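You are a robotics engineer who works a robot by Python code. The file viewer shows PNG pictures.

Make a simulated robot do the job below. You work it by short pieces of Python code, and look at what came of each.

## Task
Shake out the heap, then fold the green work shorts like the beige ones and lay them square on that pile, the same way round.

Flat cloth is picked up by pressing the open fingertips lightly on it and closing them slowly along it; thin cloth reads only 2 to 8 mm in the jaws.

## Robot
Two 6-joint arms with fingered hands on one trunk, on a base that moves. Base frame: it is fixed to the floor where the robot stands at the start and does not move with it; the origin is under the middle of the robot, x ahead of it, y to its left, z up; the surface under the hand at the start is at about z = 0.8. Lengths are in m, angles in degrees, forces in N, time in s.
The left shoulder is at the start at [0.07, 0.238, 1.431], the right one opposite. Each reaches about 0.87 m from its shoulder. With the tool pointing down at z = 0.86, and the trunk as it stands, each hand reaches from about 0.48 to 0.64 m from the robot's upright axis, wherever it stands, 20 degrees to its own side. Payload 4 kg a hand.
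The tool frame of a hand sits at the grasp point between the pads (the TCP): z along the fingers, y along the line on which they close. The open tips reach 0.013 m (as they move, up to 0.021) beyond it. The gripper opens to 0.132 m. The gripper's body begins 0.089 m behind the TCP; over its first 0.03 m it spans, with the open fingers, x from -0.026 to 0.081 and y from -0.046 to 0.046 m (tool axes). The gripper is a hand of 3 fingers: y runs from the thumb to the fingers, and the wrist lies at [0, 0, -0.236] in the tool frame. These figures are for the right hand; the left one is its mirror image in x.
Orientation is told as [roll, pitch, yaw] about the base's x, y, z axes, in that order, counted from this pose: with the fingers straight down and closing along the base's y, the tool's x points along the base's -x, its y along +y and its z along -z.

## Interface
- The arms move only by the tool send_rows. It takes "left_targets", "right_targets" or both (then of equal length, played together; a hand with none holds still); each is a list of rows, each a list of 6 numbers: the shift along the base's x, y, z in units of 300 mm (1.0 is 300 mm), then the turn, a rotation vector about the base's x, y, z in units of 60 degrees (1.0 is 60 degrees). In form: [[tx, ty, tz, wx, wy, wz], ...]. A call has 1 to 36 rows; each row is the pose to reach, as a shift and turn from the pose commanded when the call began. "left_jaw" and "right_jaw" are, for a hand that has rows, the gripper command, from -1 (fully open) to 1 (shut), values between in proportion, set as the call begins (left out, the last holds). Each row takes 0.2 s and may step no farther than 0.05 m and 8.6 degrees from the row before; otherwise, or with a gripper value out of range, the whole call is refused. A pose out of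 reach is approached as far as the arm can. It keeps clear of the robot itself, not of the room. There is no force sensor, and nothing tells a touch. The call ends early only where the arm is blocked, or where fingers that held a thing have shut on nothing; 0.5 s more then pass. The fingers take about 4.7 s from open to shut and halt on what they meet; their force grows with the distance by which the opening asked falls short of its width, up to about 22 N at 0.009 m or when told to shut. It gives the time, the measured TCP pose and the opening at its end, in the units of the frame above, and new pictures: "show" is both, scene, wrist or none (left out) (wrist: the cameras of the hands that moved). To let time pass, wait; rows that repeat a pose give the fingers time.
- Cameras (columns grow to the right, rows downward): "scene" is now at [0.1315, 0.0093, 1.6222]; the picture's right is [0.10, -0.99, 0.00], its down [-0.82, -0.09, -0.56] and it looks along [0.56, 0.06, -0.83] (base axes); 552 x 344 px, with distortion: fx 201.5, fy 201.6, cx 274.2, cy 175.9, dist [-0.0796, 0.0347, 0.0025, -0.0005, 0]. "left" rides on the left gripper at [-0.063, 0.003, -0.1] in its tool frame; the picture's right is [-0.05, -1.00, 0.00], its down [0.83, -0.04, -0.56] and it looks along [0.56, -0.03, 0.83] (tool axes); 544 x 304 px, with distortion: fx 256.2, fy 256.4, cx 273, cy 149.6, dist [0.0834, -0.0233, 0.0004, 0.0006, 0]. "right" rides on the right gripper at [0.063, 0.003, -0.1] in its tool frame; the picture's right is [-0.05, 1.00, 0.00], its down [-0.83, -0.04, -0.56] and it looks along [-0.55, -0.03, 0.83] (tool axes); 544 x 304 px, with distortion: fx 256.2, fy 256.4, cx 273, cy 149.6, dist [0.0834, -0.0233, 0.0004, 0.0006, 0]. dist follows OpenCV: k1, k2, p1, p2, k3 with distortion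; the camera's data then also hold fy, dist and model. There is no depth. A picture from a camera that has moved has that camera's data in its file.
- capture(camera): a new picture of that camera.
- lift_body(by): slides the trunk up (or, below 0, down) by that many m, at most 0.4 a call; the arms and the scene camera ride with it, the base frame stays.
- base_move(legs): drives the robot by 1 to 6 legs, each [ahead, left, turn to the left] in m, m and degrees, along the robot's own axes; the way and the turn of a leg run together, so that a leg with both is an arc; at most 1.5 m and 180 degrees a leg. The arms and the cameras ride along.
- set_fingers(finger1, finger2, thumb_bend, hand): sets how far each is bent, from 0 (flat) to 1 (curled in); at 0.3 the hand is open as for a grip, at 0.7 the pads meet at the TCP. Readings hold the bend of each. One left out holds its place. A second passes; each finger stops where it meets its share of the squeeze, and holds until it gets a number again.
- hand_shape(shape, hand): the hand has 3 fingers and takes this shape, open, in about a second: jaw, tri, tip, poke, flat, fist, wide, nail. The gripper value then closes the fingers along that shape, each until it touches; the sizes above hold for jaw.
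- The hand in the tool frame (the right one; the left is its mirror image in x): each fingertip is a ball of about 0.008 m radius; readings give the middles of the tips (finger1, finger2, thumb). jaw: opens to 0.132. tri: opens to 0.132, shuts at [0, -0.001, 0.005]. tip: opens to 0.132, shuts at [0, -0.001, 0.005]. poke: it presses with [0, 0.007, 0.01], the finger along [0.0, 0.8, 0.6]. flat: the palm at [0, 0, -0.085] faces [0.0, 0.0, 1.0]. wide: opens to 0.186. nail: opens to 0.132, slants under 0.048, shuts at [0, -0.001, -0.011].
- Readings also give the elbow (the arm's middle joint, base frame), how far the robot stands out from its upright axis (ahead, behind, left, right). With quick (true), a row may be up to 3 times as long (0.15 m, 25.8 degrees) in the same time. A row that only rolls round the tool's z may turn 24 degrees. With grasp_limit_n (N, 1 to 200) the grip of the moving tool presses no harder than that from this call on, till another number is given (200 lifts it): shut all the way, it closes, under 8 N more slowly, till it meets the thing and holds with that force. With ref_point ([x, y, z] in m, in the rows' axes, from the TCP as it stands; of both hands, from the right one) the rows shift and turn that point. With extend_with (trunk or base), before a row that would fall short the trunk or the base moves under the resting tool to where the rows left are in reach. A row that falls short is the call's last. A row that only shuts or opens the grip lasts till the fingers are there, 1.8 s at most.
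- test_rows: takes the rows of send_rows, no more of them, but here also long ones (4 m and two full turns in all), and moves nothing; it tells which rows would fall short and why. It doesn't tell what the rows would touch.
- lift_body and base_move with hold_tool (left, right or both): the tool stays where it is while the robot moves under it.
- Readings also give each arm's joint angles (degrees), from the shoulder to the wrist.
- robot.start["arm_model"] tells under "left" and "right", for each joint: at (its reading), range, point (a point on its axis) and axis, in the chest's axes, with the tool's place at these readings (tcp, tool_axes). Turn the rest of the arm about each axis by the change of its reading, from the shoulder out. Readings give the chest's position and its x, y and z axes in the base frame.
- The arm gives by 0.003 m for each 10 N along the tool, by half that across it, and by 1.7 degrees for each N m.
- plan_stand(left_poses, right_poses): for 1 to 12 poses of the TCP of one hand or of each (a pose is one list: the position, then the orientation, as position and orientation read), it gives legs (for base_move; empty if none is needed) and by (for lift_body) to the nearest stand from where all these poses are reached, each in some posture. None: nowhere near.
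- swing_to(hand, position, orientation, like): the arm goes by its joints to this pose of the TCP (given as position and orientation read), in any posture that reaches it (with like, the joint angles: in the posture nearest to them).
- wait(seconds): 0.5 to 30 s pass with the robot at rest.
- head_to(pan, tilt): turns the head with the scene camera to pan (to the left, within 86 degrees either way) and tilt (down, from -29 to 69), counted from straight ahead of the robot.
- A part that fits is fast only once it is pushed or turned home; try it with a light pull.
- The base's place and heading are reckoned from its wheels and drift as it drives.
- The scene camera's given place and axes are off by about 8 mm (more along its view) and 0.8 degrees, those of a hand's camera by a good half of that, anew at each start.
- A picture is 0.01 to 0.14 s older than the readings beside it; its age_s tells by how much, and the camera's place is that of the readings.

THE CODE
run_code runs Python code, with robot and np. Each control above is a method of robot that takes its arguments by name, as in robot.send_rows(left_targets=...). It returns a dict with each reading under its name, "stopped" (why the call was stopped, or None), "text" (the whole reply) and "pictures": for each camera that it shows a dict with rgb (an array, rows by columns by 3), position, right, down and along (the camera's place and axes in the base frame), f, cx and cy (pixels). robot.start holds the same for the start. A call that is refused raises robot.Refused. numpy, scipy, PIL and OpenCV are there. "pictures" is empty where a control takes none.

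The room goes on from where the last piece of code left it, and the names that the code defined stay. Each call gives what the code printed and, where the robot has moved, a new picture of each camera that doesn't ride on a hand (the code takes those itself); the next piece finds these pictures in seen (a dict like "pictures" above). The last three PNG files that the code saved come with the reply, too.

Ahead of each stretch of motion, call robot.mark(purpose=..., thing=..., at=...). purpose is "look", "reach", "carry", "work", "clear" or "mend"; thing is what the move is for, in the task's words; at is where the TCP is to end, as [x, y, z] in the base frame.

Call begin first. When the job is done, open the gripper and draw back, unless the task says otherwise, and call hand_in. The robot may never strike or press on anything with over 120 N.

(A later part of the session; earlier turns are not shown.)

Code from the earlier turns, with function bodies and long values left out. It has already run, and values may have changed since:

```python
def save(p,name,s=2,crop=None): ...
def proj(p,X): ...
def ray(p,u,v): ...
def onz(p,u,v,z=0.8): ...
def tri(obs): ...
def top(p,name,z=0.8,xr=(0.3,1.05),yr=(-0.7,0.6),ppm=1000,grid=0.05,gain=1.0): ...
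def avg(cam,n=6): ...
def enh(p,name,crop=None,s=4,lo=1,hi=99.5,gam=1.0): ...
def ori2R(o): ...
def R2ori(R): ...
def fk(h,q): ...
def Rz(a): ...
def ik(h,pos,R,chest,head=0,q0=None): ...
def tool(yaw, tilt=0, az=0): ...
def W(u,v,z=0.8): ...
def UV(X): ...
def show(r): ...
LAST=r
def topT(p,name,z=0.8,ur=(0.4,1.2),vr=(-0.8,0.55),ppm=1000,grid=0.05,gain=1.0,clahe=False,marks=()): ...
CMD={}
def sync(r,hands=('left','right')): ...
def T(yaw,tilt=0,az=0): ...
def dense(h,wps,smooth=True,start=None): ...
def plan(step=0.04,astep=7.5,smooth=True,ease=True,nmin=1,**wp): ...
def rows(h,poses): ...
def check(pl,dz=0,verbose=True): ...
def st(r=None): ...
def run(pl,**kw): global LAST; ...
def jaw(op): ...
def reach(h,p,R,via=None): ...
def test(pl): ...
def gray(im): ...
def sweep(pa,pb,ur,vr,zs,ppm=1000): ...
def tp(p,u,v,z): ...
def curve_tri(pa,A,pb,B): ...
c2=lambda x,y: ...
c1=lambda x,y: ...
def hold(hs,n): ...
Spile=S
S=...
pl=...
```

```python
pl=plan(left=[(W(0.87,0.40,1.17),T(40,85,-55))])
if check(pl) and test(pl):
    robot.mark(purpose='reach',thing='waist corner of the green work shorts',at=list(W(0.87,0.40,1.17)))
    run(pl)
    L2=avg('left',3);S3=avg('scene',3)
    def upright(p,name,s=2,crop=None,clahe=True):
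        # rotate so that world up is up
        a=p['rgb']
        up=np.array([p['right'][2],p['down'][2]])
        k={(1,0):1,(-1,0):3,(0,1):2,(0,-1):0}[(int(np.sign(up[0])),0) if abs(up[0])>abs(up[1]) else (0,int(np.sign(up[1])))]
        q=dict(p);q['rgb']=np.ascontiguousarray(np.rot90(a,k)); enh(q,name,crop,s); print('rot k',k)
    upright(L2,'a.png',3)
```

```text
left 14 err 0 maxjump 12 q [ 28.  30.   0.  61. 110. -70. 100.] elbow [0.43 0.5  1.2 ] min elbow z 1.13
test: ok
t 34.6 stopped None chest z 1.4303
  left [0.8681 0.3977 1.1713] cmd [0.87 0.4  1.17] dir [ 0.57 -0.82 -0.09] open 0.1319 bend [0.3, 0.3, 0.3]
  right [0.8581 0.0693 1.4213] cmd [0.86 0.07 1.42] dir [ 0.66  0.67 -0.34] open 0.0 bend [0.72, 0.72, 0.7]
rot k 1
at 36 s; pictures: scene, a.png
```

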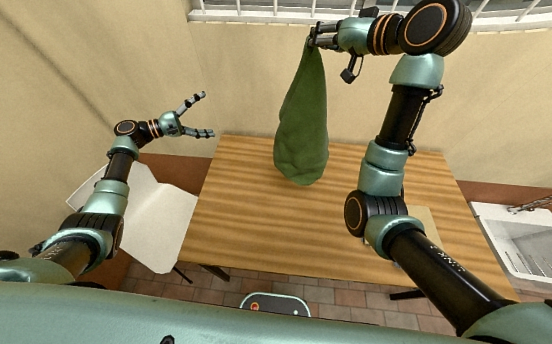

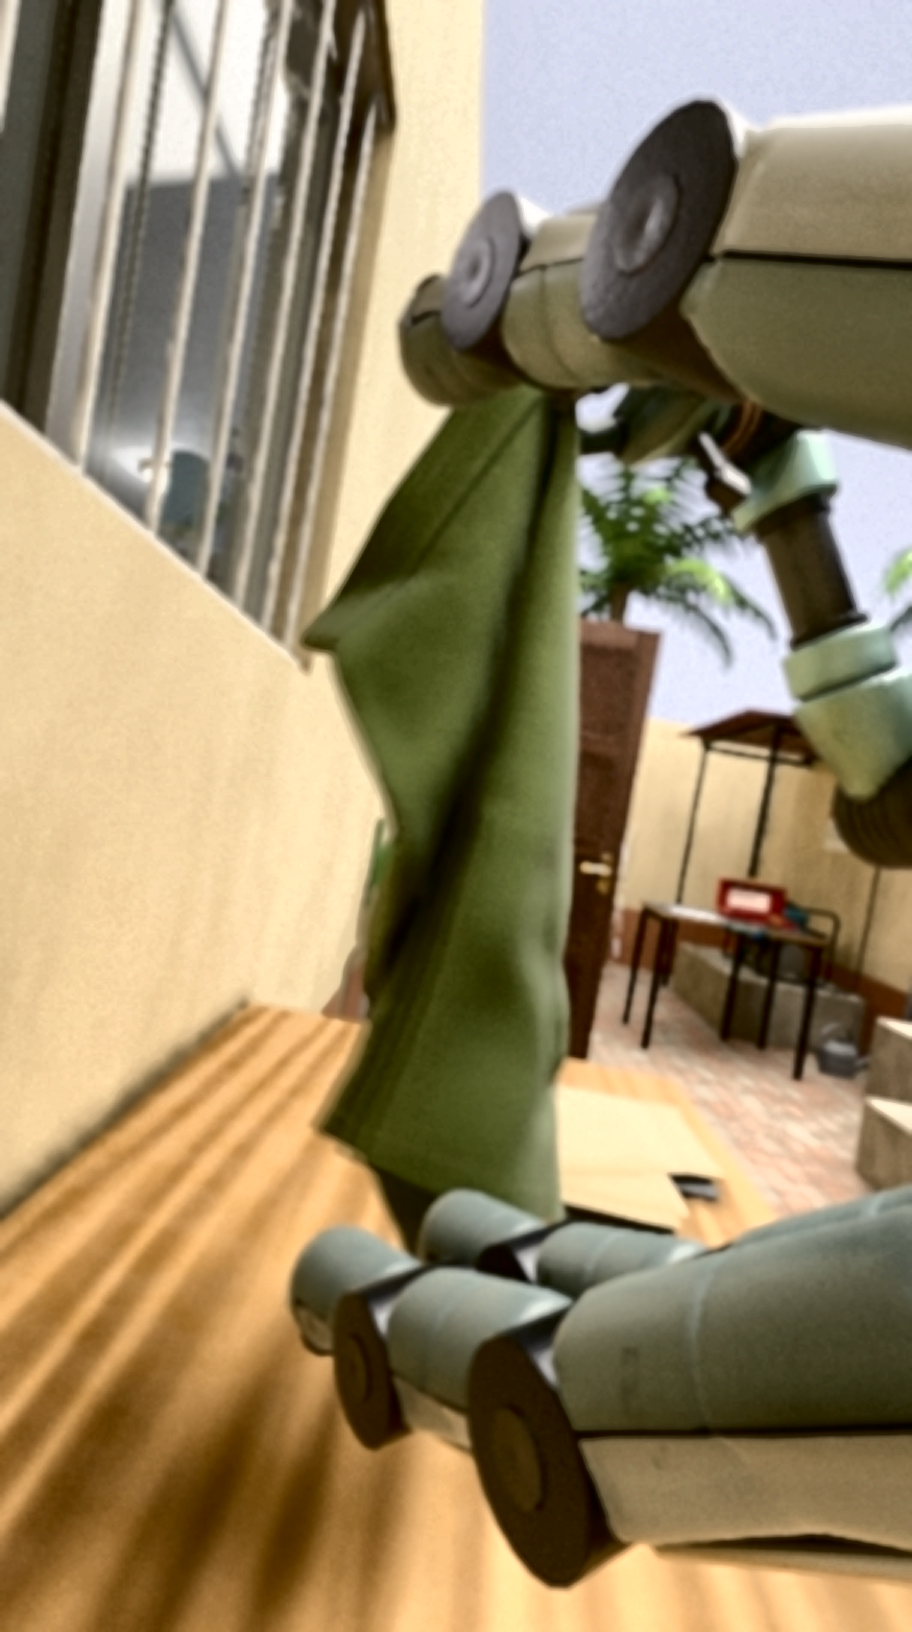

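```python
L2=avg('left',4);S3=avg('scene',4)
q=dict(L2);q['rgb']=np.ascontiguousarray(np.rot90(L2['rgb'],1)); enh(q,'a.png',(85,115,215,300),6)
def epi(pa,uv,pb,ds=np.arange(0.25,0.62,0.05)):
    d=ray(pa,*uv)
    for s in ds:
        X=pa['position']+d*s; print(round(s,2),UV(X).round(3),proj(pb,X).round(1))
epi(L2,(330,101.5),S3)
enh(S3,'b.png',(255,20,345,195),7)
```

```text
0.25 [0.921 0.278 1.217] [243.9  96.9]
0.3 [0.932 0.23  1.226] [258.2  93.3]
0.35 [0.944 0.183 1.235] [272.7  89.7]
0.4 [0.956 0.135 1.245] [287.4  86.1]
0.45 [0.968 0.087 1.254] [302.1  82.6]
0.5 [0.98  0.04  1.263] [317.   79.1]
0.55 [ 0.992 -0.008  1.272] [331.9  75.7]
0.6 [ 1.004 -0.056  1.282] [346.8  72.3]
at 36 s; pictures: a.png, b.png
```

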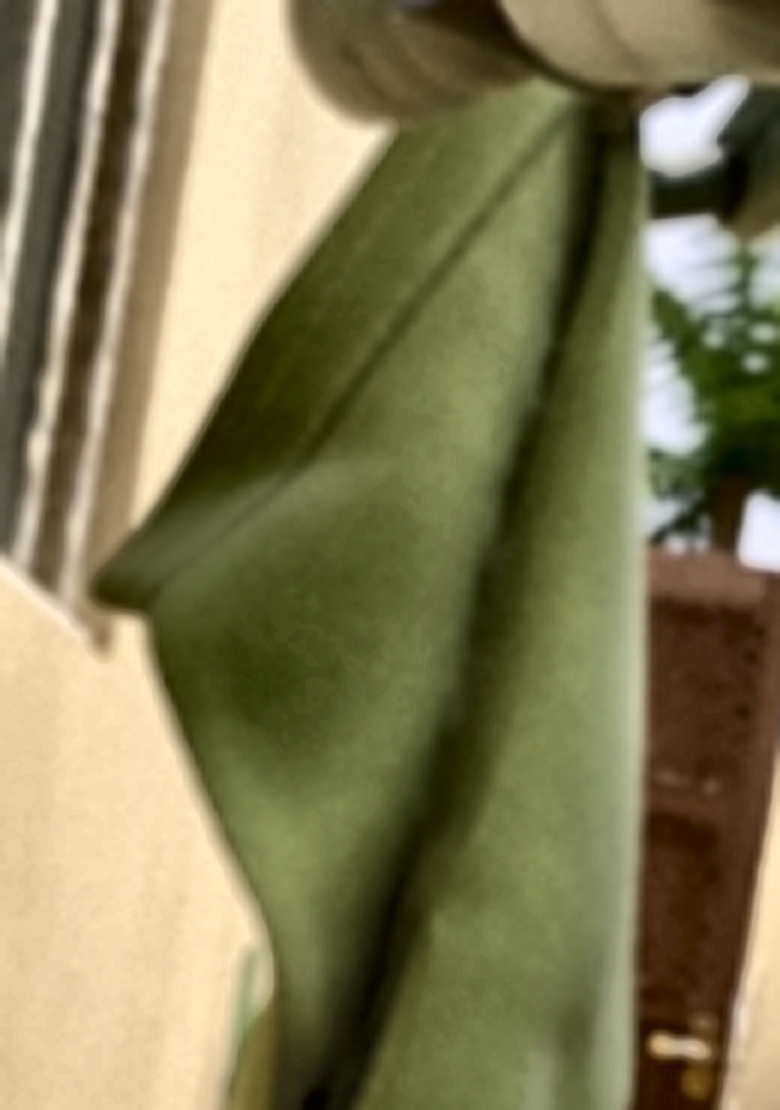

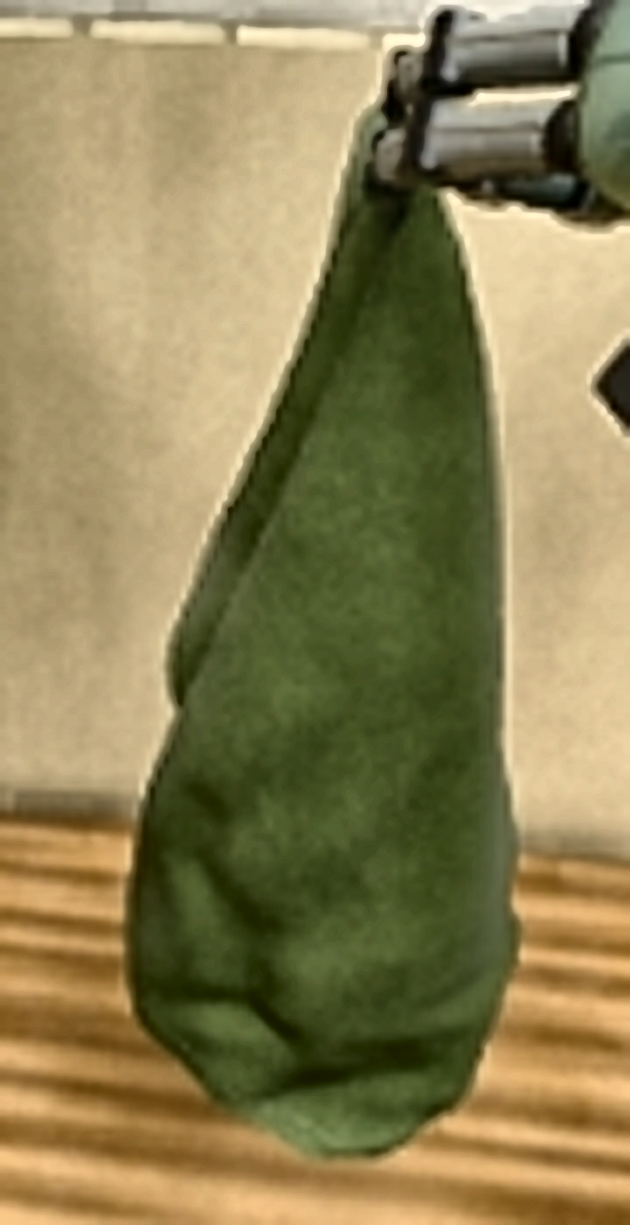

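```python
Rnow=CMD['right'][1]
for (u,v,z,rot) in [(0.68,0.07,1.42,65),(0.70,0.09,1.42,75),(0.66,0.07,1.40,85),(0.72,0.09,1.40,90),(0.62,0.07,1.40,90)]:
    pl=plan(right=[(W(u,v,z),Rz(rot)@Rnow)]); print(u,v,z,rot); check(pl); test(pl)
```

```text
0.68 0.07 1.42 65
right 10 err [0, 0, 0, 0, 0, 0, 0, 0, 1, 8] maxjump 10 q [  51.    2.    0.   95.   96. -115.  -97.] elbow [ 0.55 -0.14  1.25] min elbow z 1.23
test: ok
0.7 0.09 1.42 75
right 12 err [0, 0, 0, 0, 0, 0, 0, 0, 0, 9, 24, 32] maxjump 9 q [  53.   -2.    0.   85.   95. -115. -105.] elbow [ 0.55 -0.12  1.26] min elbow z 1.24
test: [('right hand would fall short', 'row 11, 12 (row 11: joint 5 at its end (1 is at the shoulder); short by 0.015 m and 8.0 degrees; no clear posture reaches the last pose from here; it does with the base 0.1 m ahead and 0.0 to the left and the trunk moved by -0.3; it does with the tool turned by [12.0, 6.0, -7.0] degrees about the base axes; with extend_with the robot looks for a place from which the rows are in reach)')]
0.66 0.07 1.4 85
right 13 err [0, 0, 0, 0, 0, 0, 0, 0, 0, 15, 31, 48, 56] maxjump 10 q [  45.    1.    0.   94.  105. -115. -104.] elbow [ 0.53 -0.14  1.23] min elbow z 1.23
test: [('right hand would fall short', 'row 10, 11, 12, 13 (row 10: joint 5 at its end (1 is at the shoulder); short by 0.008 m and 5.0 degrees; no clear posture reaches the last pose from here; it does with the base 0.2 m ahead and 0.0 to the left and the trunk moved by -0.15; it does with the tool turned by [21.0, 16.0, -14.0] degrees about the base axes; with extend_with the robot looks for a place from which the rows are in reach)')]
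0.72 0.09 1.4 90
right 14 err [0, 0, 0, 0, 0, 0, 0, 0, 0, 10, 28, 46, 65, 74] maxjump 9 q [  54.   -3.    0.   75.   97. -115. -116.] elbow [ 0.56 -0.12  1.27] min elbow z 1.24
test: [('right hand would fall short', 'row 10, 11, 12, 13, 14 (row 10: joint 5 at its end (1 is at the shoulder); short by 0.005 m and 3.0 degrees; no clear posture reaches the last pose from here; it does with the base 0.2 m ahead and 0.0 to the left and the trunk moved by -0.3; it does with the tool turned by [20.0, 18.0, -14.0] degrees about the base axes; with extend_with the robot looks for a place from which the rows are in reach)')]
0.62 0.07 1.4 90
right 14 err [0, 0, 0, 0, 0, 0, 0, 0, 0, 10, 25, 40, 56, 64] maxjump 10 q [  42.    1.    0.  101.  110. -115.  -99.] elbow [ 0.52 -0.14  1.21] min elbow z 1.21
test: [('right hand would fall short', 'row 11, 12, 13, 14 (row 11: joint 5 at its end (1 is at the shoulder); short by 0.018 m and 9.0 degrees; no clear posture reaches the last pose from here; it does with the base 0.1 m ahead and 0.0 to the left and the trunk moved by -0.3; it does with the tool turned by [20.0, 18.0, -14.0] degrees about the base axes; with extend_with the robot looks for a place from which the rows are in reach)')]
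at 36 s; pictures: scene
```

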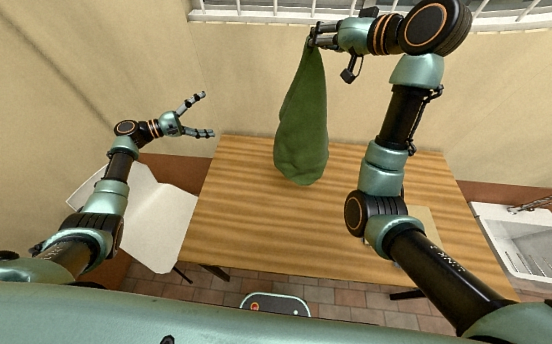

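```python
pl=plan(astep=5,step=0.025,right=[(W(0.70,0.06,1.42),Rz(60)@Rnow)])
if check(pl) and test(pl):
    robot.mark(purpose='work',thing='turn a waist corner of the green work shorts to the left hand',at=list(W(0.70,0.06,1.42)))
    run(pl)
```

```text
right 14 err 0 maxjump 7 q [  52.    3.    0.   92.   93. -114.  -98.] elbow [ 0.55 -0.15  1.26] min elbow z 1.23
test: ok
t 39.8 stopped None chest z 1.4303
  left [0.868  0.3977 1.1717] cmd [0.87 0.4  1.17] dir [ 0.57 -0.82 -0.09] open 0.1319 bend [0.3, 0.3, 0.3]
  right [0.6972 0.0585 1.421 ] cmd [0.7  0.06 1.42] dir [-0.25  0.91 -0.34] open 0.0 bend [0.72, 0.72, 0.69]
at 40 s; pictures: scene
```

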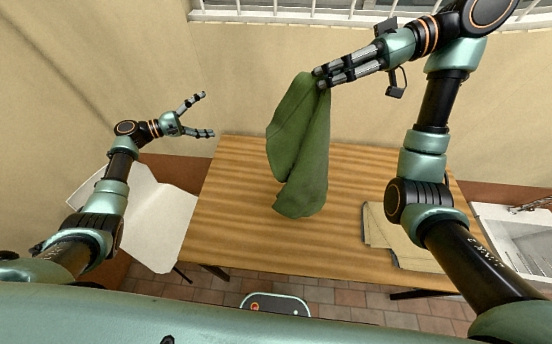

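```python
L3=avg('left',3);S4=avg('scene',3)
upright(L3,'a.png',3); enh(S4,'b.png',(225,40,365,230),6)
```

```text
rot k 1
at 44 s; pictures: a.png, b.png
```

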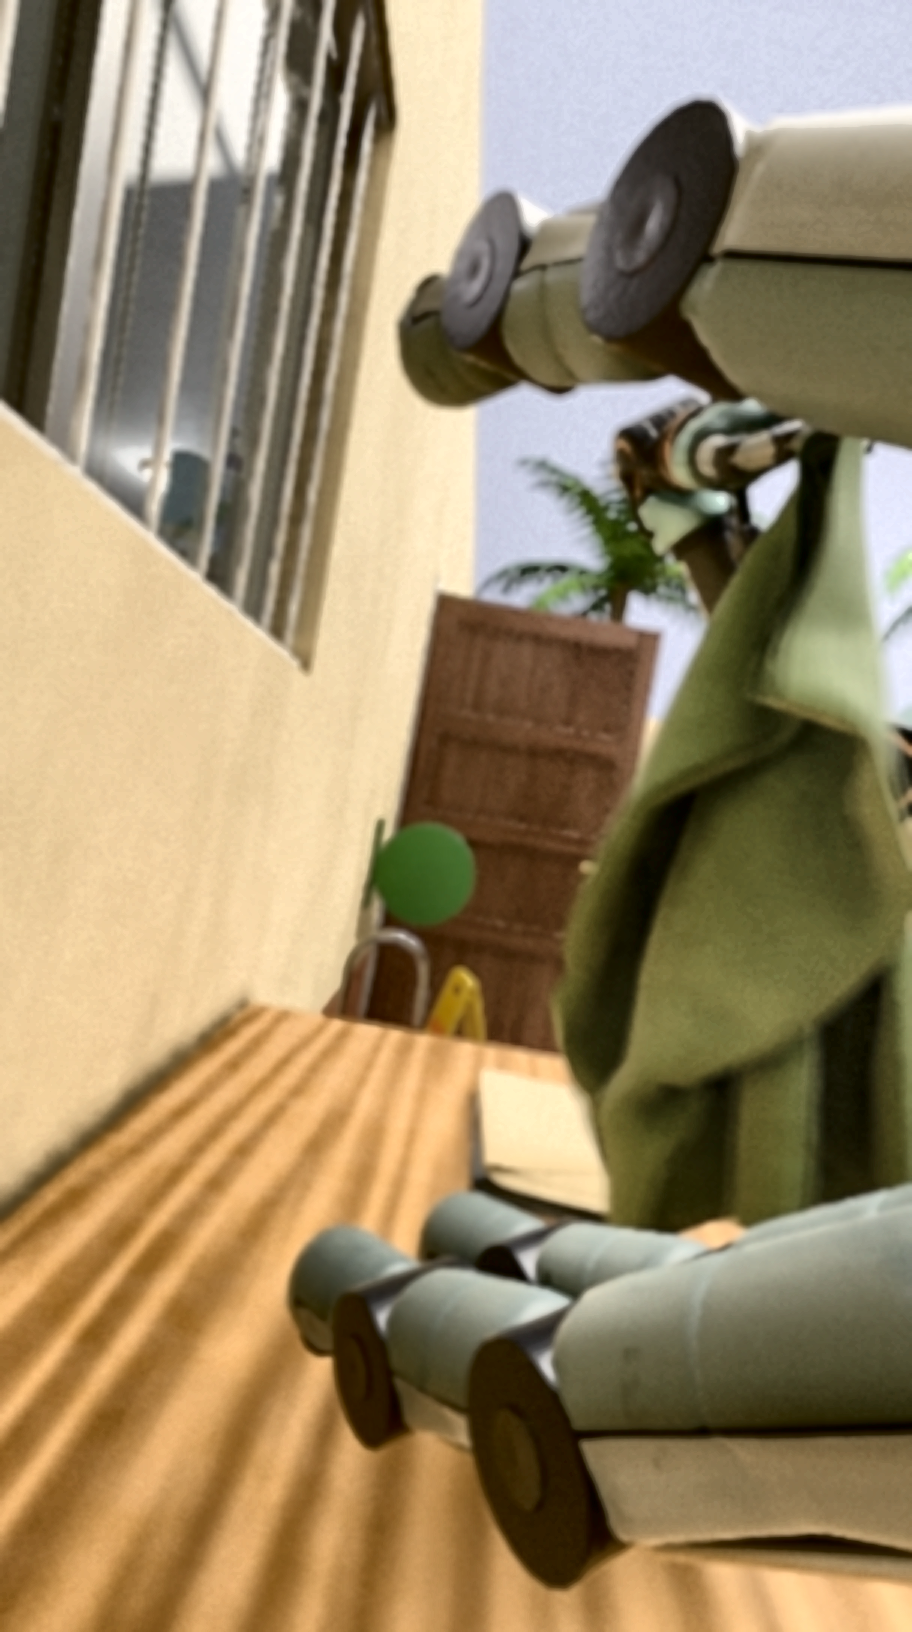

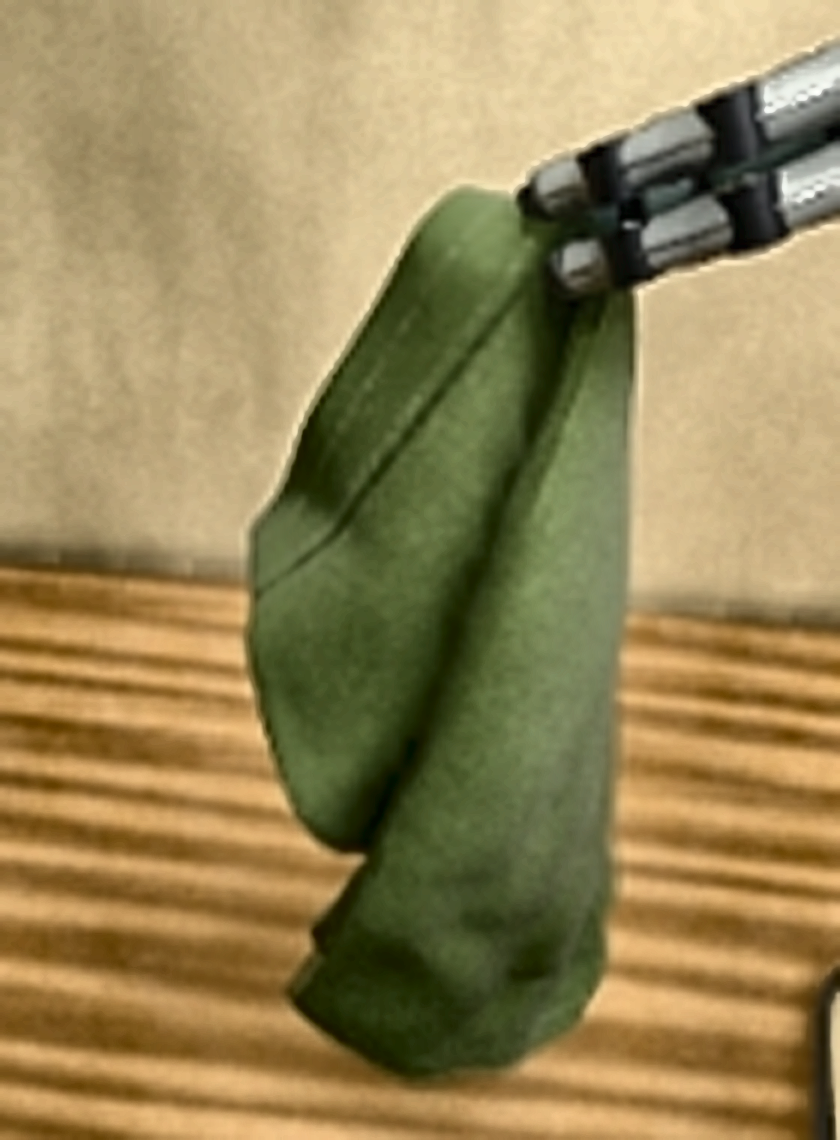

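```python
L3=avg('left',2);S4=avg('scene',2)
q=dict(L3);q['rgb']=np.ascontiguousarray(np.rot90(L3['rgb'],1)); enh(q,'a.png',(175,130,304,330),6)
enh(S4,'b.png',(250,60,340,190),9)
Spile=avg('scene',5)
topT(Spile,'c.png',z=0.82,ur=(0.4,0.9),vr=(-0.7,-0.15),ppm=2000,clahe=True)
X,e=tri([(L3,310.7,251.7),(S4,267,129)]);print(UV(X),e)
```

```text
[0.74684141 0.17480978 1.24264873] [array([-0.6,  0.4]), array([ 0.1, -0.4])]
at 51 s; pictures: a.png, b.png, c.png
```

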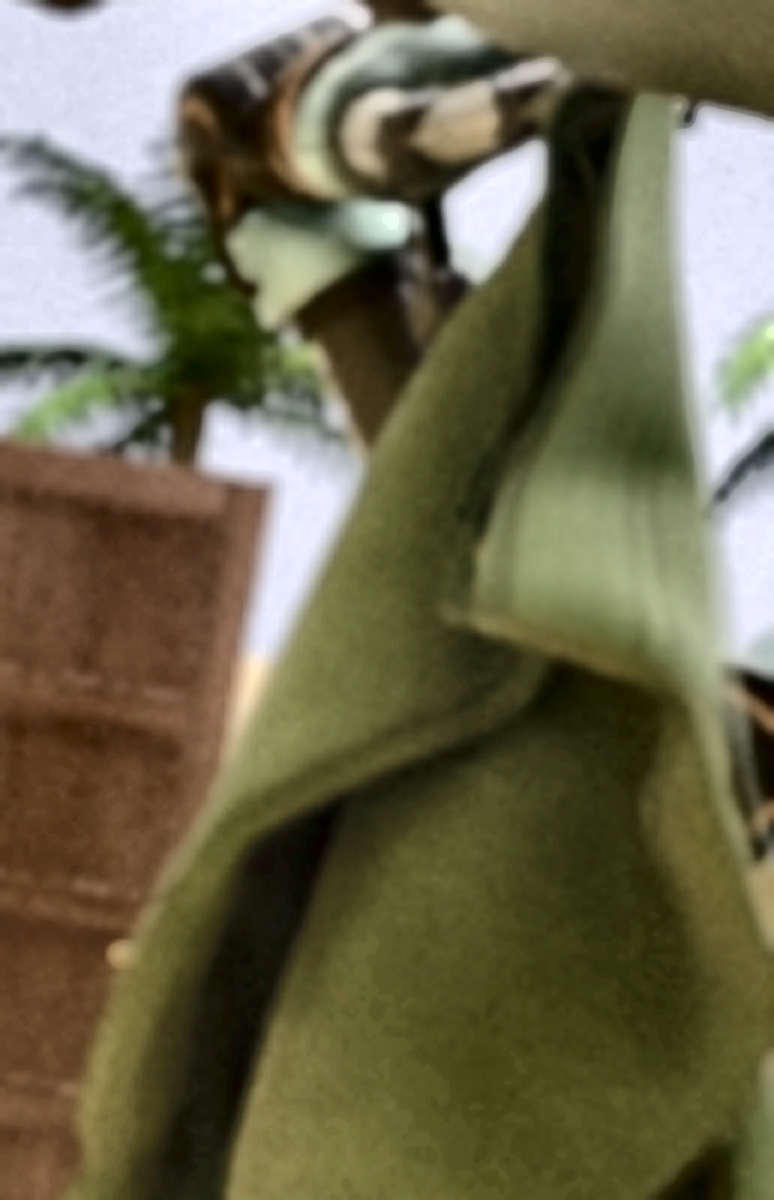

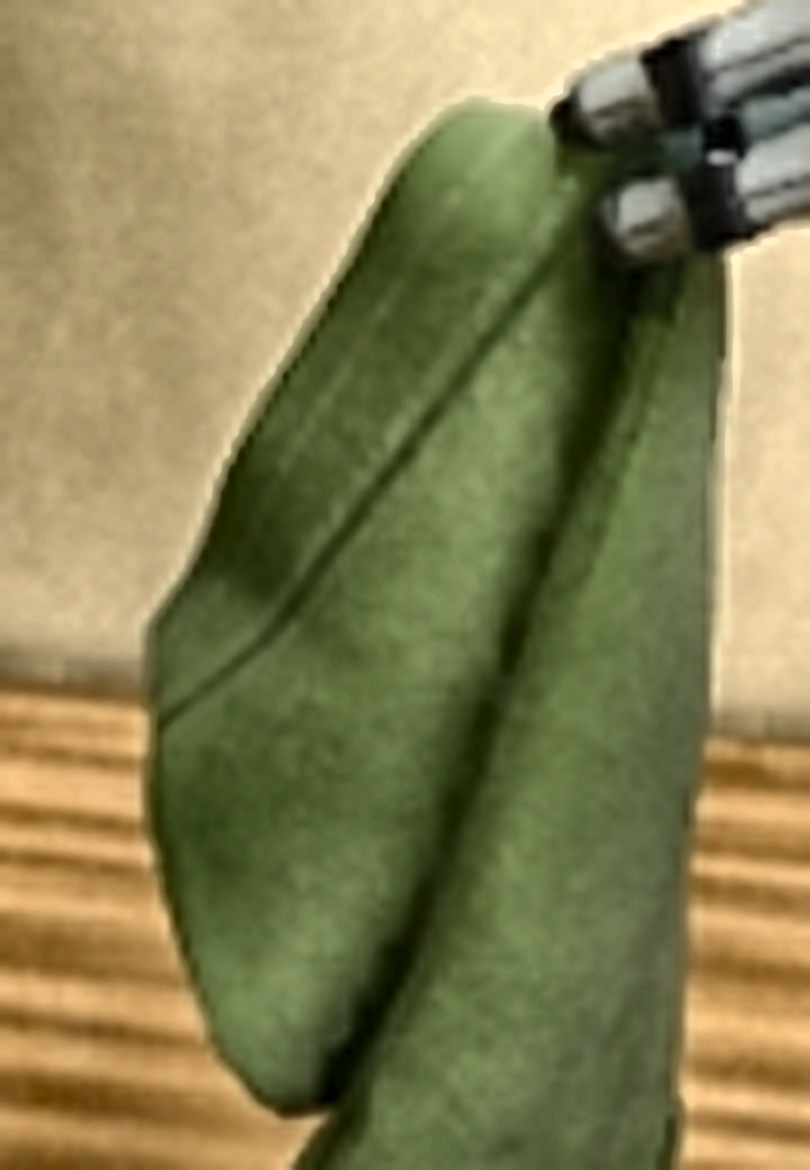

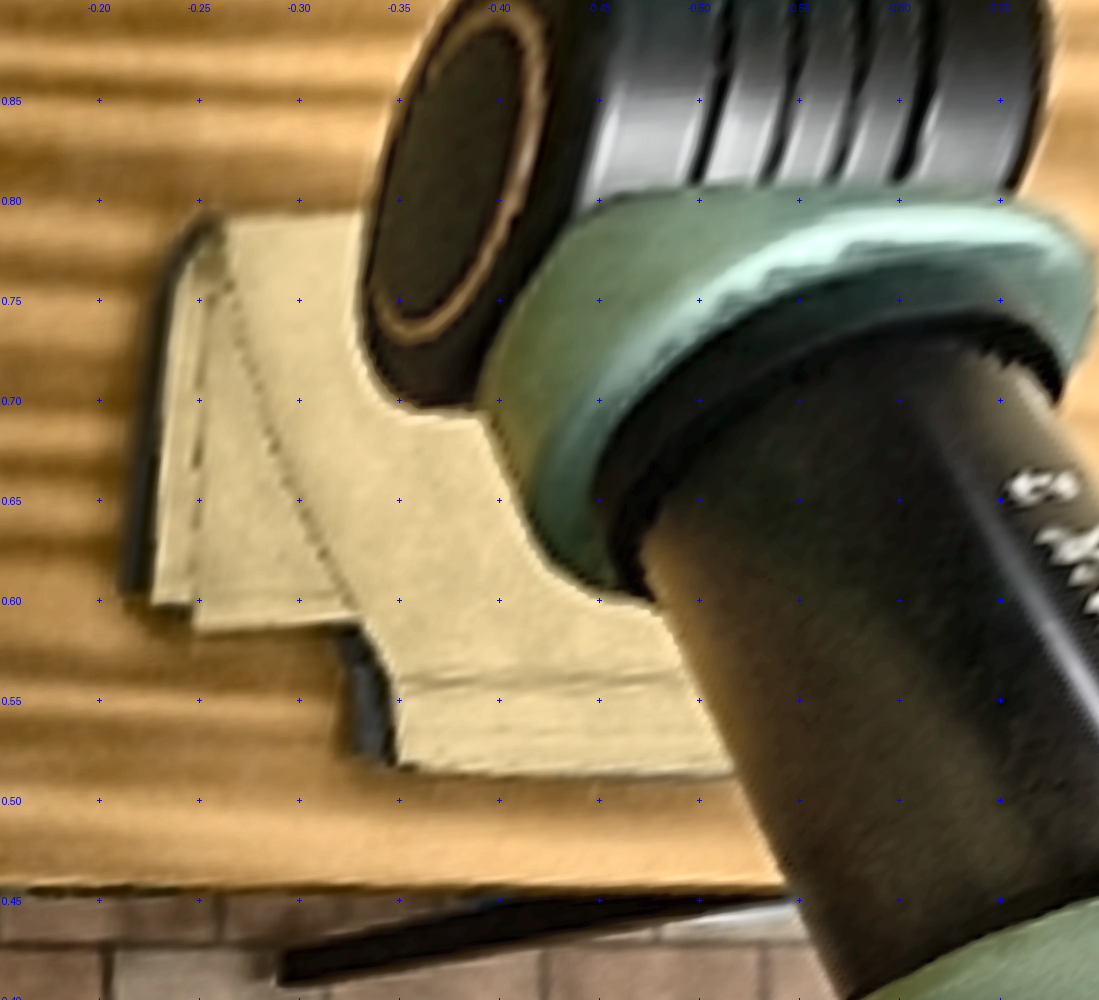

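```python
cs=lambda x,y:(250+x/9-.5,60+y/9-.5)
cl=lambda x,y:(543-(130+y/6-.5),175+x/6-.5)
print('free edge');curve_tri(S4,[cs(150,625),cs(200,550),cs(230,465),cs(300,345),cs(400,165)],L3,[cl(440,620),cl(475,570),cl(497,480),cl(560,390),cl(610,250),cl(630,100)])
print('side edge');curve_tri(S4,[cs(152,727),cs(150,800),cs(180,950),cs(230,1070)],L3,[cl(450,610),cl(560,650),cl(680,690),cl(720,780),cl(770,930),cl(775,1050)])
tgt=W(0.728,0.158,1.258)
for R in [T(0,110,-90),T(5,105,-85)]:
    pre=tgt-R[:,2]*0.085
    pl=plan(left=[(pre,R),(tgt,R)]);check(pl);test(pl);print(UV(pre))
```

```text
free edge
[0.752 0.178 1.24 ] 3.2
[0.741 0.161 1.277] 0.0
[0.725 0.151 1.32 ] 0.0
[0.717 0.133 1.363] 0.0
[0.713 0.11  1.401] 14.3
side edge
[0.709 0.172 1.237] 0.0
[0.691 0.17  1.225] 0.0
[0.666 0.159 1.187] 0.0
[0.646 0.14  1.16 ] 5.6
left 10 err 0 maxjump 6 q [ 20.   6.   0.  82. 115. -87. 102.] elbow [0.41 0.37 1.14] min elbow z 1.14
test: ok
[0.728      0.23787387 1.22892829]
left 10 err 0 maxjump 7 q [ 17.   7.   0.  90. 110. -82. 105.] elbow [0.4  0.38 1.14] min elbow z 1.13
test: ok
[0.72084419 0.23979127 1.23600038]
at 51 s; pictures: scene
```

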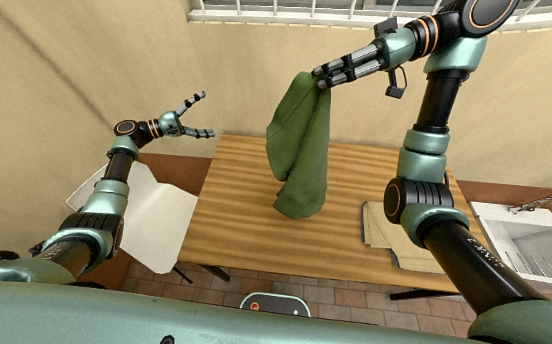

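```python
tgt=W(0.727,0.165,1.262); R=T(3,135,-87)
pre=tgt-R[:,2]*0.07
pl=plan(left=[(W(0.76,0.30,1.18),T(15,115,-75)),(pre,R)])
pl2=plan(left=[(W(0.76,0.30,1.18),T(15,115,-75)),(pre,R),(tgt,R)])
if check(pl2) and test(pl2):
    robot.mark(purpose='reach',thing='waist corner of the green work shorts',at=list(tgt))
    run(pl,left_jaw=jaw(0.06))
    L4=avg('left',2);S5=avg('scene',2)
    enh(L4,'a.png',None,2); enh(S5,'b.png',(220,60,340,190),8)
```

```text
left 11 err 0 maxjump 7 q [ 18.  -1.   0.  70. 134. -89.  86.] elbow [0.4  0.33 1.14] min elbow z 1.13
test: ok
t 54.3 stopped None chest z 1.4303
  left [0.7231 0.2125 1.2145] cmd [0.7244 0.2144 1.2125] dir [ 0.04 -0.71  0.71] open 0.0595 bend [0.52, 0.52, 0.52]
  right [0.6977 0.0575 1.4217] cmd [0.7  0.06 1.42] dir [-0.25  0.91 -0.34] open 0.0 bend [0.72, 0.72, 0.69]
at 56 s; pictures: scene, a.png, b.png
```

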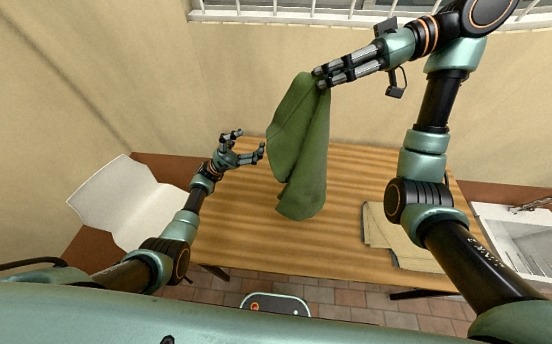

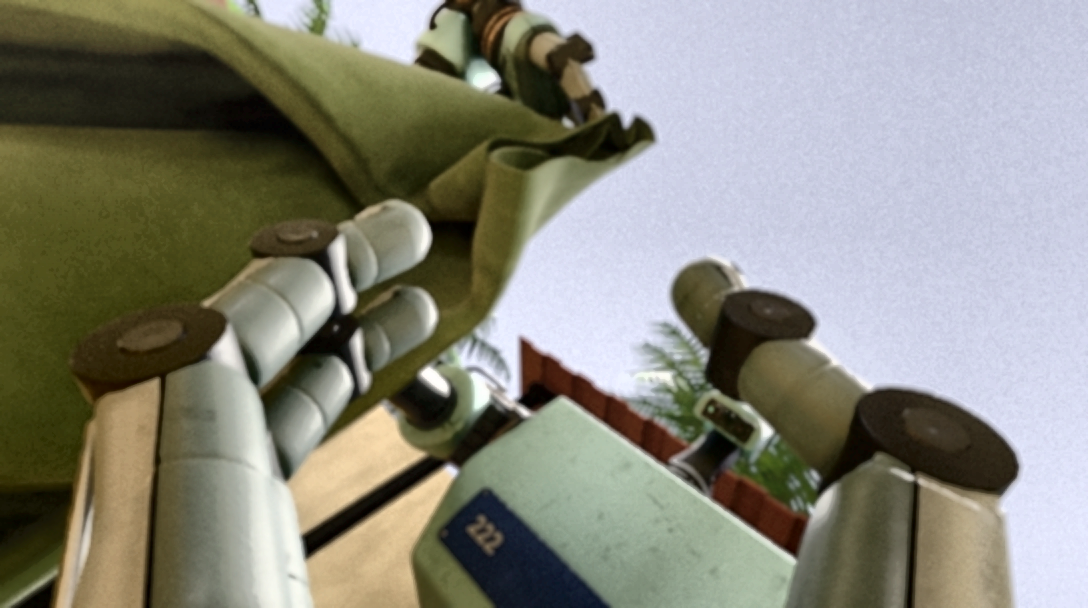

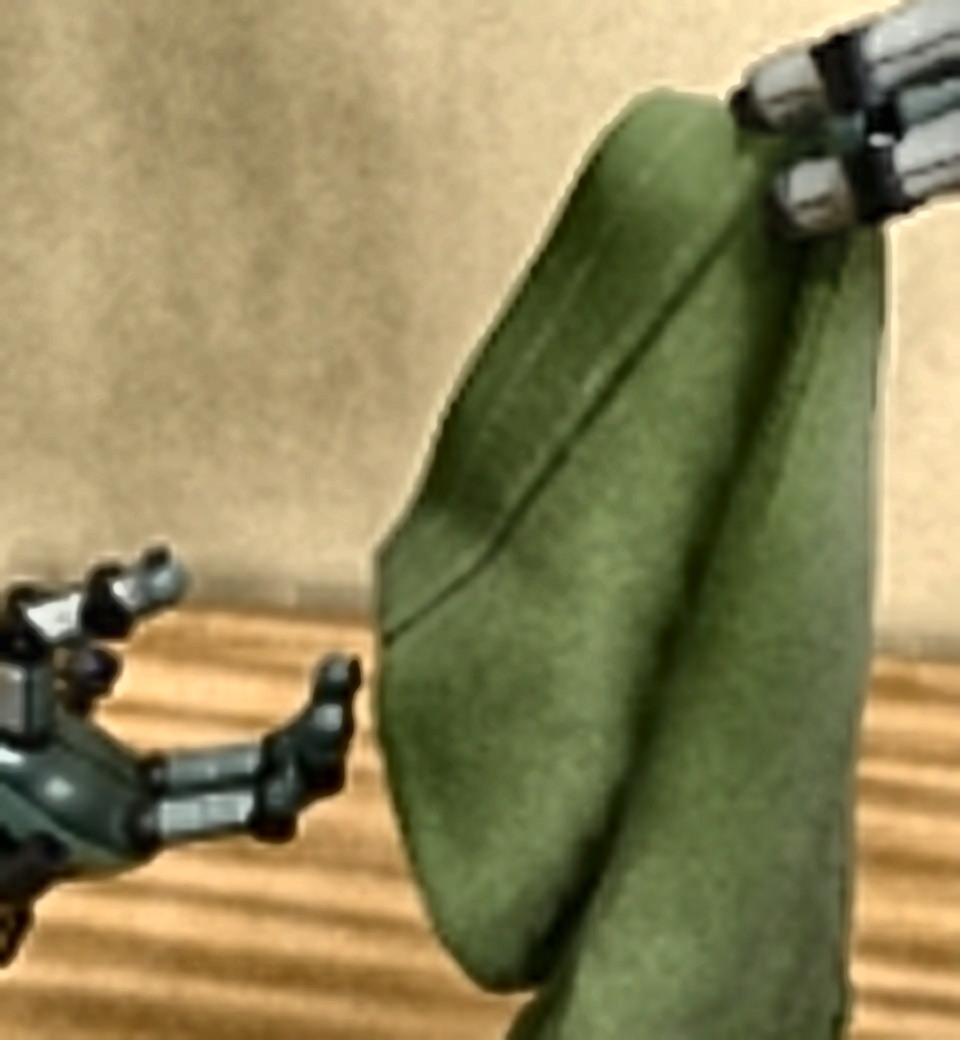

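```python
enh(L4,'a.png',(160,40,350,200),6)
h2=lambda x,y:(x/2-.5,y/2-.5)
print('corner');X,e=tri([(L4,*h2(490,152)),(S5,220+377/8-.5,60+555/8-.5)]);print(UV(X),e)
X,e=tri([(L4,*h2(490,152)),(L3,*cl(450,610))]);print(UV(X),e)
print('end edge');curve_tri(L4,[h2(482,200),h2(474,260),h2(470,315)],L3,[cl(450,610),cl(560,650),cl(680,690),cl(720,780),cl(770,930)])
print('other side edge');curve_tri(L4,[h2(225,55),h2(300,130),h2(360,200)],L3,[cl(170,950),cl(240,830),cl(350,790),cl(470,740),cl(545,690),cl(550,650)])
print(LAST['left_fingertips'])
```

```text
corner
[0.74484494 0.17343505 1.23614864] [array([ 7.7, -6.9]), array([0.6, 2. ])]
[0.73747961 0.14775313 1.25028526] [array([-1.3, -6.4]), array([-0.4,  3.1])]
end edge
[0.719 0.15  1.245] 0.1
[0.696 0.148 1.241] 0.1
[0.689 0.168 1.224] 0.2
other side edge
[0.759 0.08  1.199] 0.7
[0.735 0.087 1.214] 0.0
[0.698 0.071 1.238] 0.0
[[-0.0116, 0.038, 0.0051], [0.0131, 0.0383, 0.0047], [0.0005, -0.0388, 0.0042]]
at 56 s; pictures: a.png
```

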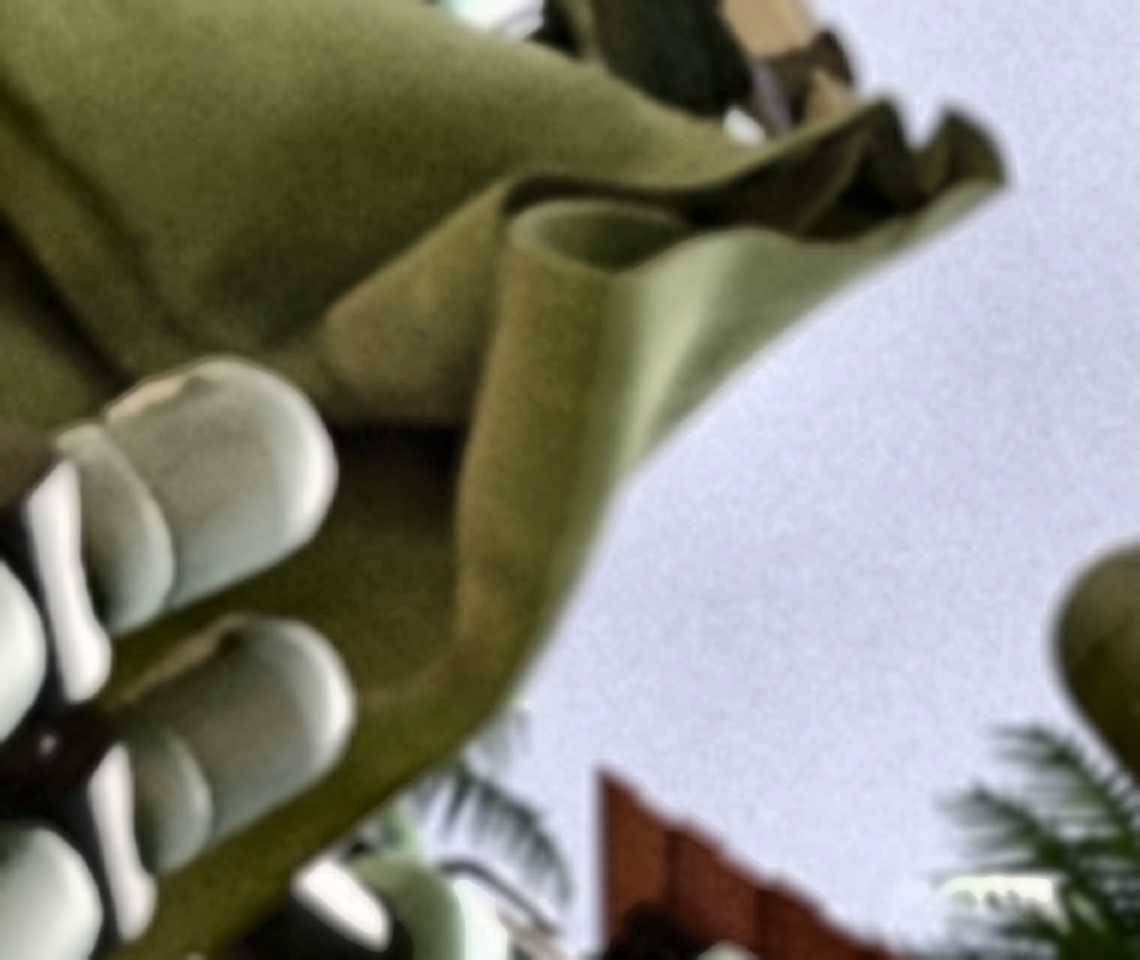

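```python
c6=lambda x,y:(160+x/6-.5,40+y/6-.5)
X,e=tri([(L4,*c6(610,275)),(S5,220+377/8-.5,60+555/8-.5)]);print(UV(X),e)
X,e=tri([(L4,*c6(580,265)),(L3,*cl(450,610))]);print(UV(X),e)
X,e=tri([(L4,*c6(600,275)),(L3,*cl(450,610)),(S5,220+377/8-.5,60+555/8-.5)]);print(UV(X),e)
print('free edge');curve_tri(L4,[c6(680,245),c6(750,232),c6(850,238)],S5,[(220+x/8-.5,60+y/8-.5) for x,y in [(377,555),(420,490),(445,410),(520,290),(600,140)]])
print('end');curve_tri(L4,[c6(600,350),c6(570,500),c6(530,640)],S5,[(220+x/8-.5,60+y/8-.5) for x,y in [(377,555),(379,640),(380,740),(410,880)]])
epi(L4,c6(510,180),L3,np.arange(0.18,0.28,0.02))
```

```text
[0.7351989  0.17225963 1.24779353] [array([ 4.8, -4. ]), array([0.5, 1.3])]
[0.73957292 0.1638101  1.24634053] [array([ -1.4, -12. ]), array([-1.1,  5.6])]
[0.74261228 0.17358244 1.24343179] [array([  2.5, -14.8]), array([-1.8,  5.7]), array([0.4, 0.6])]
free edge
[0.735 0.173 1.253] 0.1
[0.731 0.164 1.273] 0.0
[0.722 0.154 1.305] 0.0
end
[0.726 0.172 1.243] 0.2
[0.709 0.17  1.24 ] 0.2
[0.692 0.167 1.235] 0.1
0.18 [0.738 0.149 1.25 ] [311.5 253. ]
0.2 [0.733 0.134 1.262] [317.6 253.9]
0.22 [0.728 0.119 1.274] [323.3 254.8]
0.24 [0.723 0.104 1.287] [328.5 255.6]
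0.26 [0.718 0.089 1.299] [333.4 256.3]
0.28 [0.713 0.074 1.311] [337.9 257.1]
at 56 s; pictures: none, as the robot has not moved
```

```python
tgt=W(0.712,0.165,1.262)
pl=plan(step=0.015,left=[(tgt-R[:,2]*0.03,R)])
if check(pl) and test(pl):
    run(pl,left_jaw=jaw(0.038))
    L5=avg('left',2);S6=avg('scene',2)
    enh(L5,'a.png',(130,30,380,230),5); enh(S6,'b.png',(235,100,305,170),12)
```

```text
left 4 err 0 maxjump 4 q [ 15.   2.   0.  70. 137. -92.  85.] elbow [0.39 0.35 1.13] min elbow z 1.13
test: ok
t 57.9 stopped None chest z 1.4303
  left [0.7095 0.1847 1.2424] cmd [0.7109 0.1862 1.2408] dir [ 0.05 -0.71  0.71] open 0.0337 bend [0.6, 0.6, 0.61]
  right [0.6976 0.0574 1.4218] cmd [0.7  0.06 1.42] dir [-0.25  0.91 -0.34] open 0.0 bend [0.72, 0.72, 0.69]
at 58 s; pictures: scene, a.png, b.png
```

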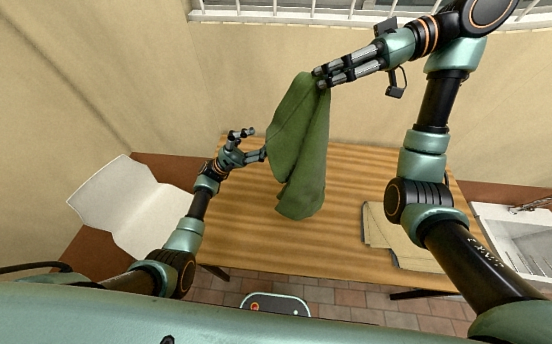

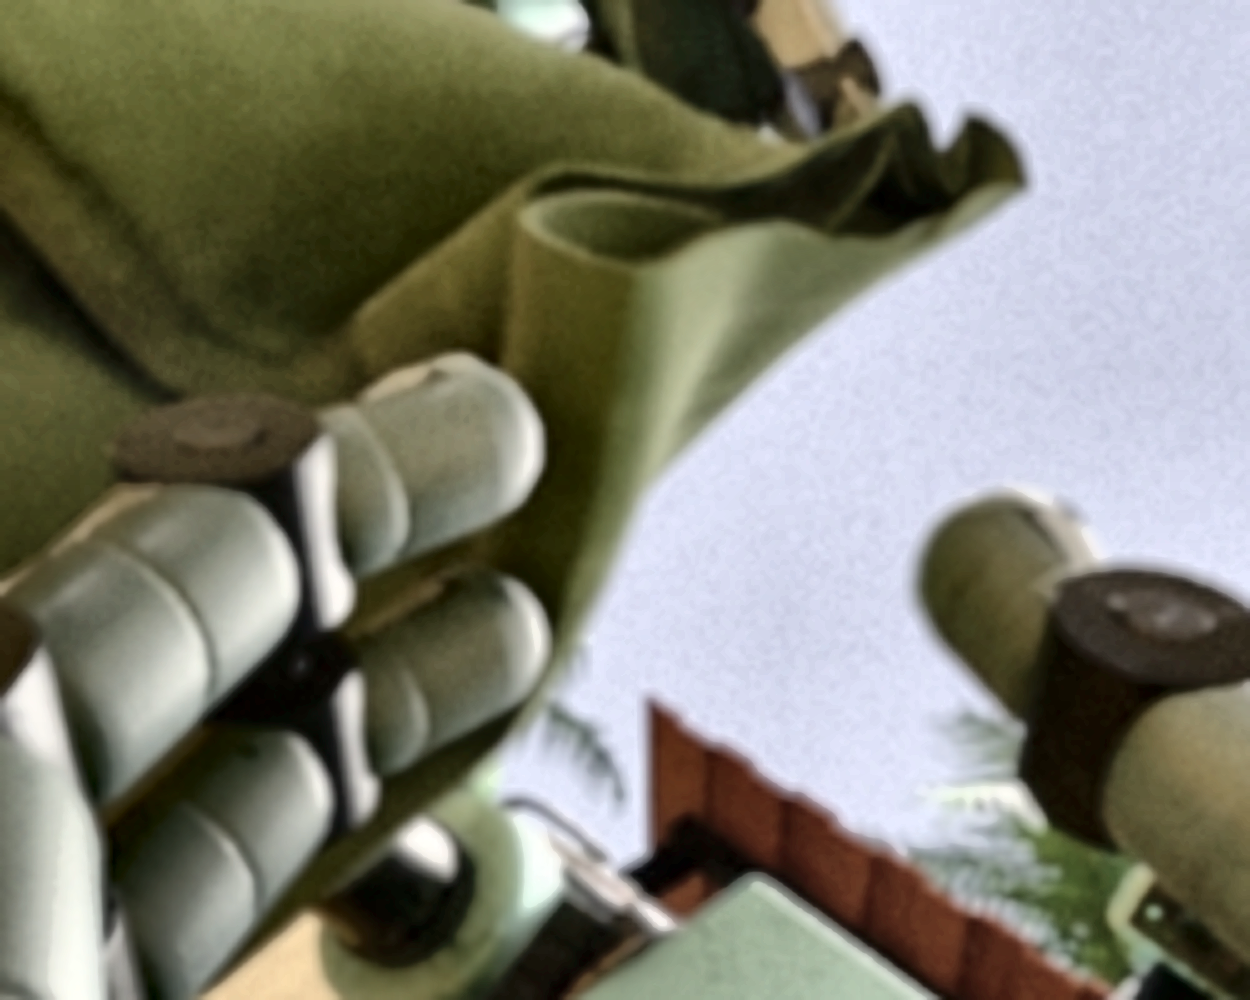

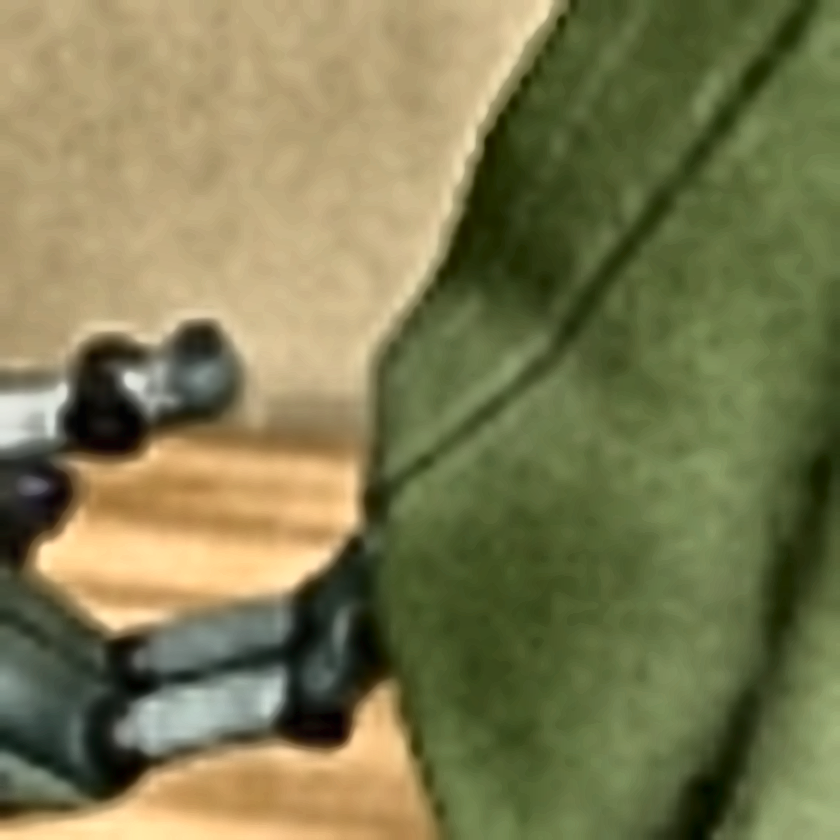

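```python
c5=lambda x,y:(130+x/5-.5,30+y/5-.5)
pt,Rt=np.array(LAST['left_position']),ori2R(LAST['left_orientation'])
for n,a,b in [('left inner',c6(510,228),c5(520,215)),('left outer',c6(612,272),c5(635,266)),('right corner',c6(512,180),c5(537,175)),('right band end',c6(328,318),c5(355,318)),('top',c6(885,98),c5(912,100))]:
    X,e=tri([(L4,*a),(L5,*b)]);print(n,UV(X).round(3),'tool',(Rt.T@(X-pt)).round(3),e)
print(LAST['left_fingertips'])
```

```text
left inner [0.738 0.166 1.236] tool [-0.028  0.019  0.01 ] [array([-0.2,  0.4]), array([ 0.2, -0.6])]
left outer [0.736 0.178 1.239] tool [-0.026  0.008  0.004] [array([-0.2,  0.5]), array([ 0.3, -0.7])]
right corner [0.729 0.125 1.27 ] tool [-0.016  0.023  0.062] [array([-0.3,  0.5]), array([ 0.3, -0.7])]
right band end [0.709 0.102 1.255] tool [0.006 0.05  0.067] [array([0. , 0.4]), array([-0.1, -0.5])]
top [0.718 0.09  1.392] tool [-0.003 -0.039  0.173] [array([-0.2, -0.2]), array([0.2, 0.1])]
[[-0.0116, 0.0238, 0.0043], [0.0115, 0.0236, 0.0051], [0.0, -0.0219, 0.0035]]
at 58 s; pictures: none, as the robot has not moved
```

```python
p0,R=CMD['left']
pl=plan(step=0.01,left=[(p0+R@[-0.003,0.011,0.002],R),(p0+R@[-0.004,0.008,0.027],R)])
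if check(pl) and test(pl):
    run(pl)
    L6=avg('left',2);enh(L6,'a.png',(130,30,380,230),4)
    run(hold(['left'],3),left_jaw=1)
    L7=avg('left',2);S6=avg('scene',2)
    enh(L7,'b.png',(130,30,380,230),4); enh(S6,'c.png',(235,100,305,170),12); print(LAST['left_fingertips'])
```

```text
left 5 err 0 maxjump 4 q [ 16.  -1.   0.  71. 134. -90.  86.] elbow [0.39 0.33 1.13] min elbow z 1.13
test: ok
t 59.6 stopped None chest z 1.4303
  left [0.715  0.1601 1.2559] cmd [0.7162 0.1617 1.2542] dir [ 0.04 -0.71  0.7 ] open 0.0374 bend [0.59, 0.59, 0.58]
  right [0.6975 0.0574 1.4218] cmd [0.7  0.06 1.42] dir [-0.25  0.91 -0.34] open 0.0 bend [0.72, 0.72, 0.69]
t 62.8 stopped None chest z 1.4303
  left [0.7146 0.1598 1.2557] cmd [0.7162 0.1617 1.2542] dir [ 0.05 -0.71  0.71] open 0.0 bend [0.71, 0.71, 0.7]
  right [0.6976 0.0574 1.4217] cmd [0.7  0.06 1.42] dir [-0.25  0.91 -0.34] open 0.0 bend [0.72, 0.72, 0.69]
[[-0.0123, 0.0039, 0.0062], [0.0124, 0.0042, 0.0056], [0.0002, -0.0089, 0.0056]]
at 64 s; pictures: scene, a.png, b.png, c.png
```

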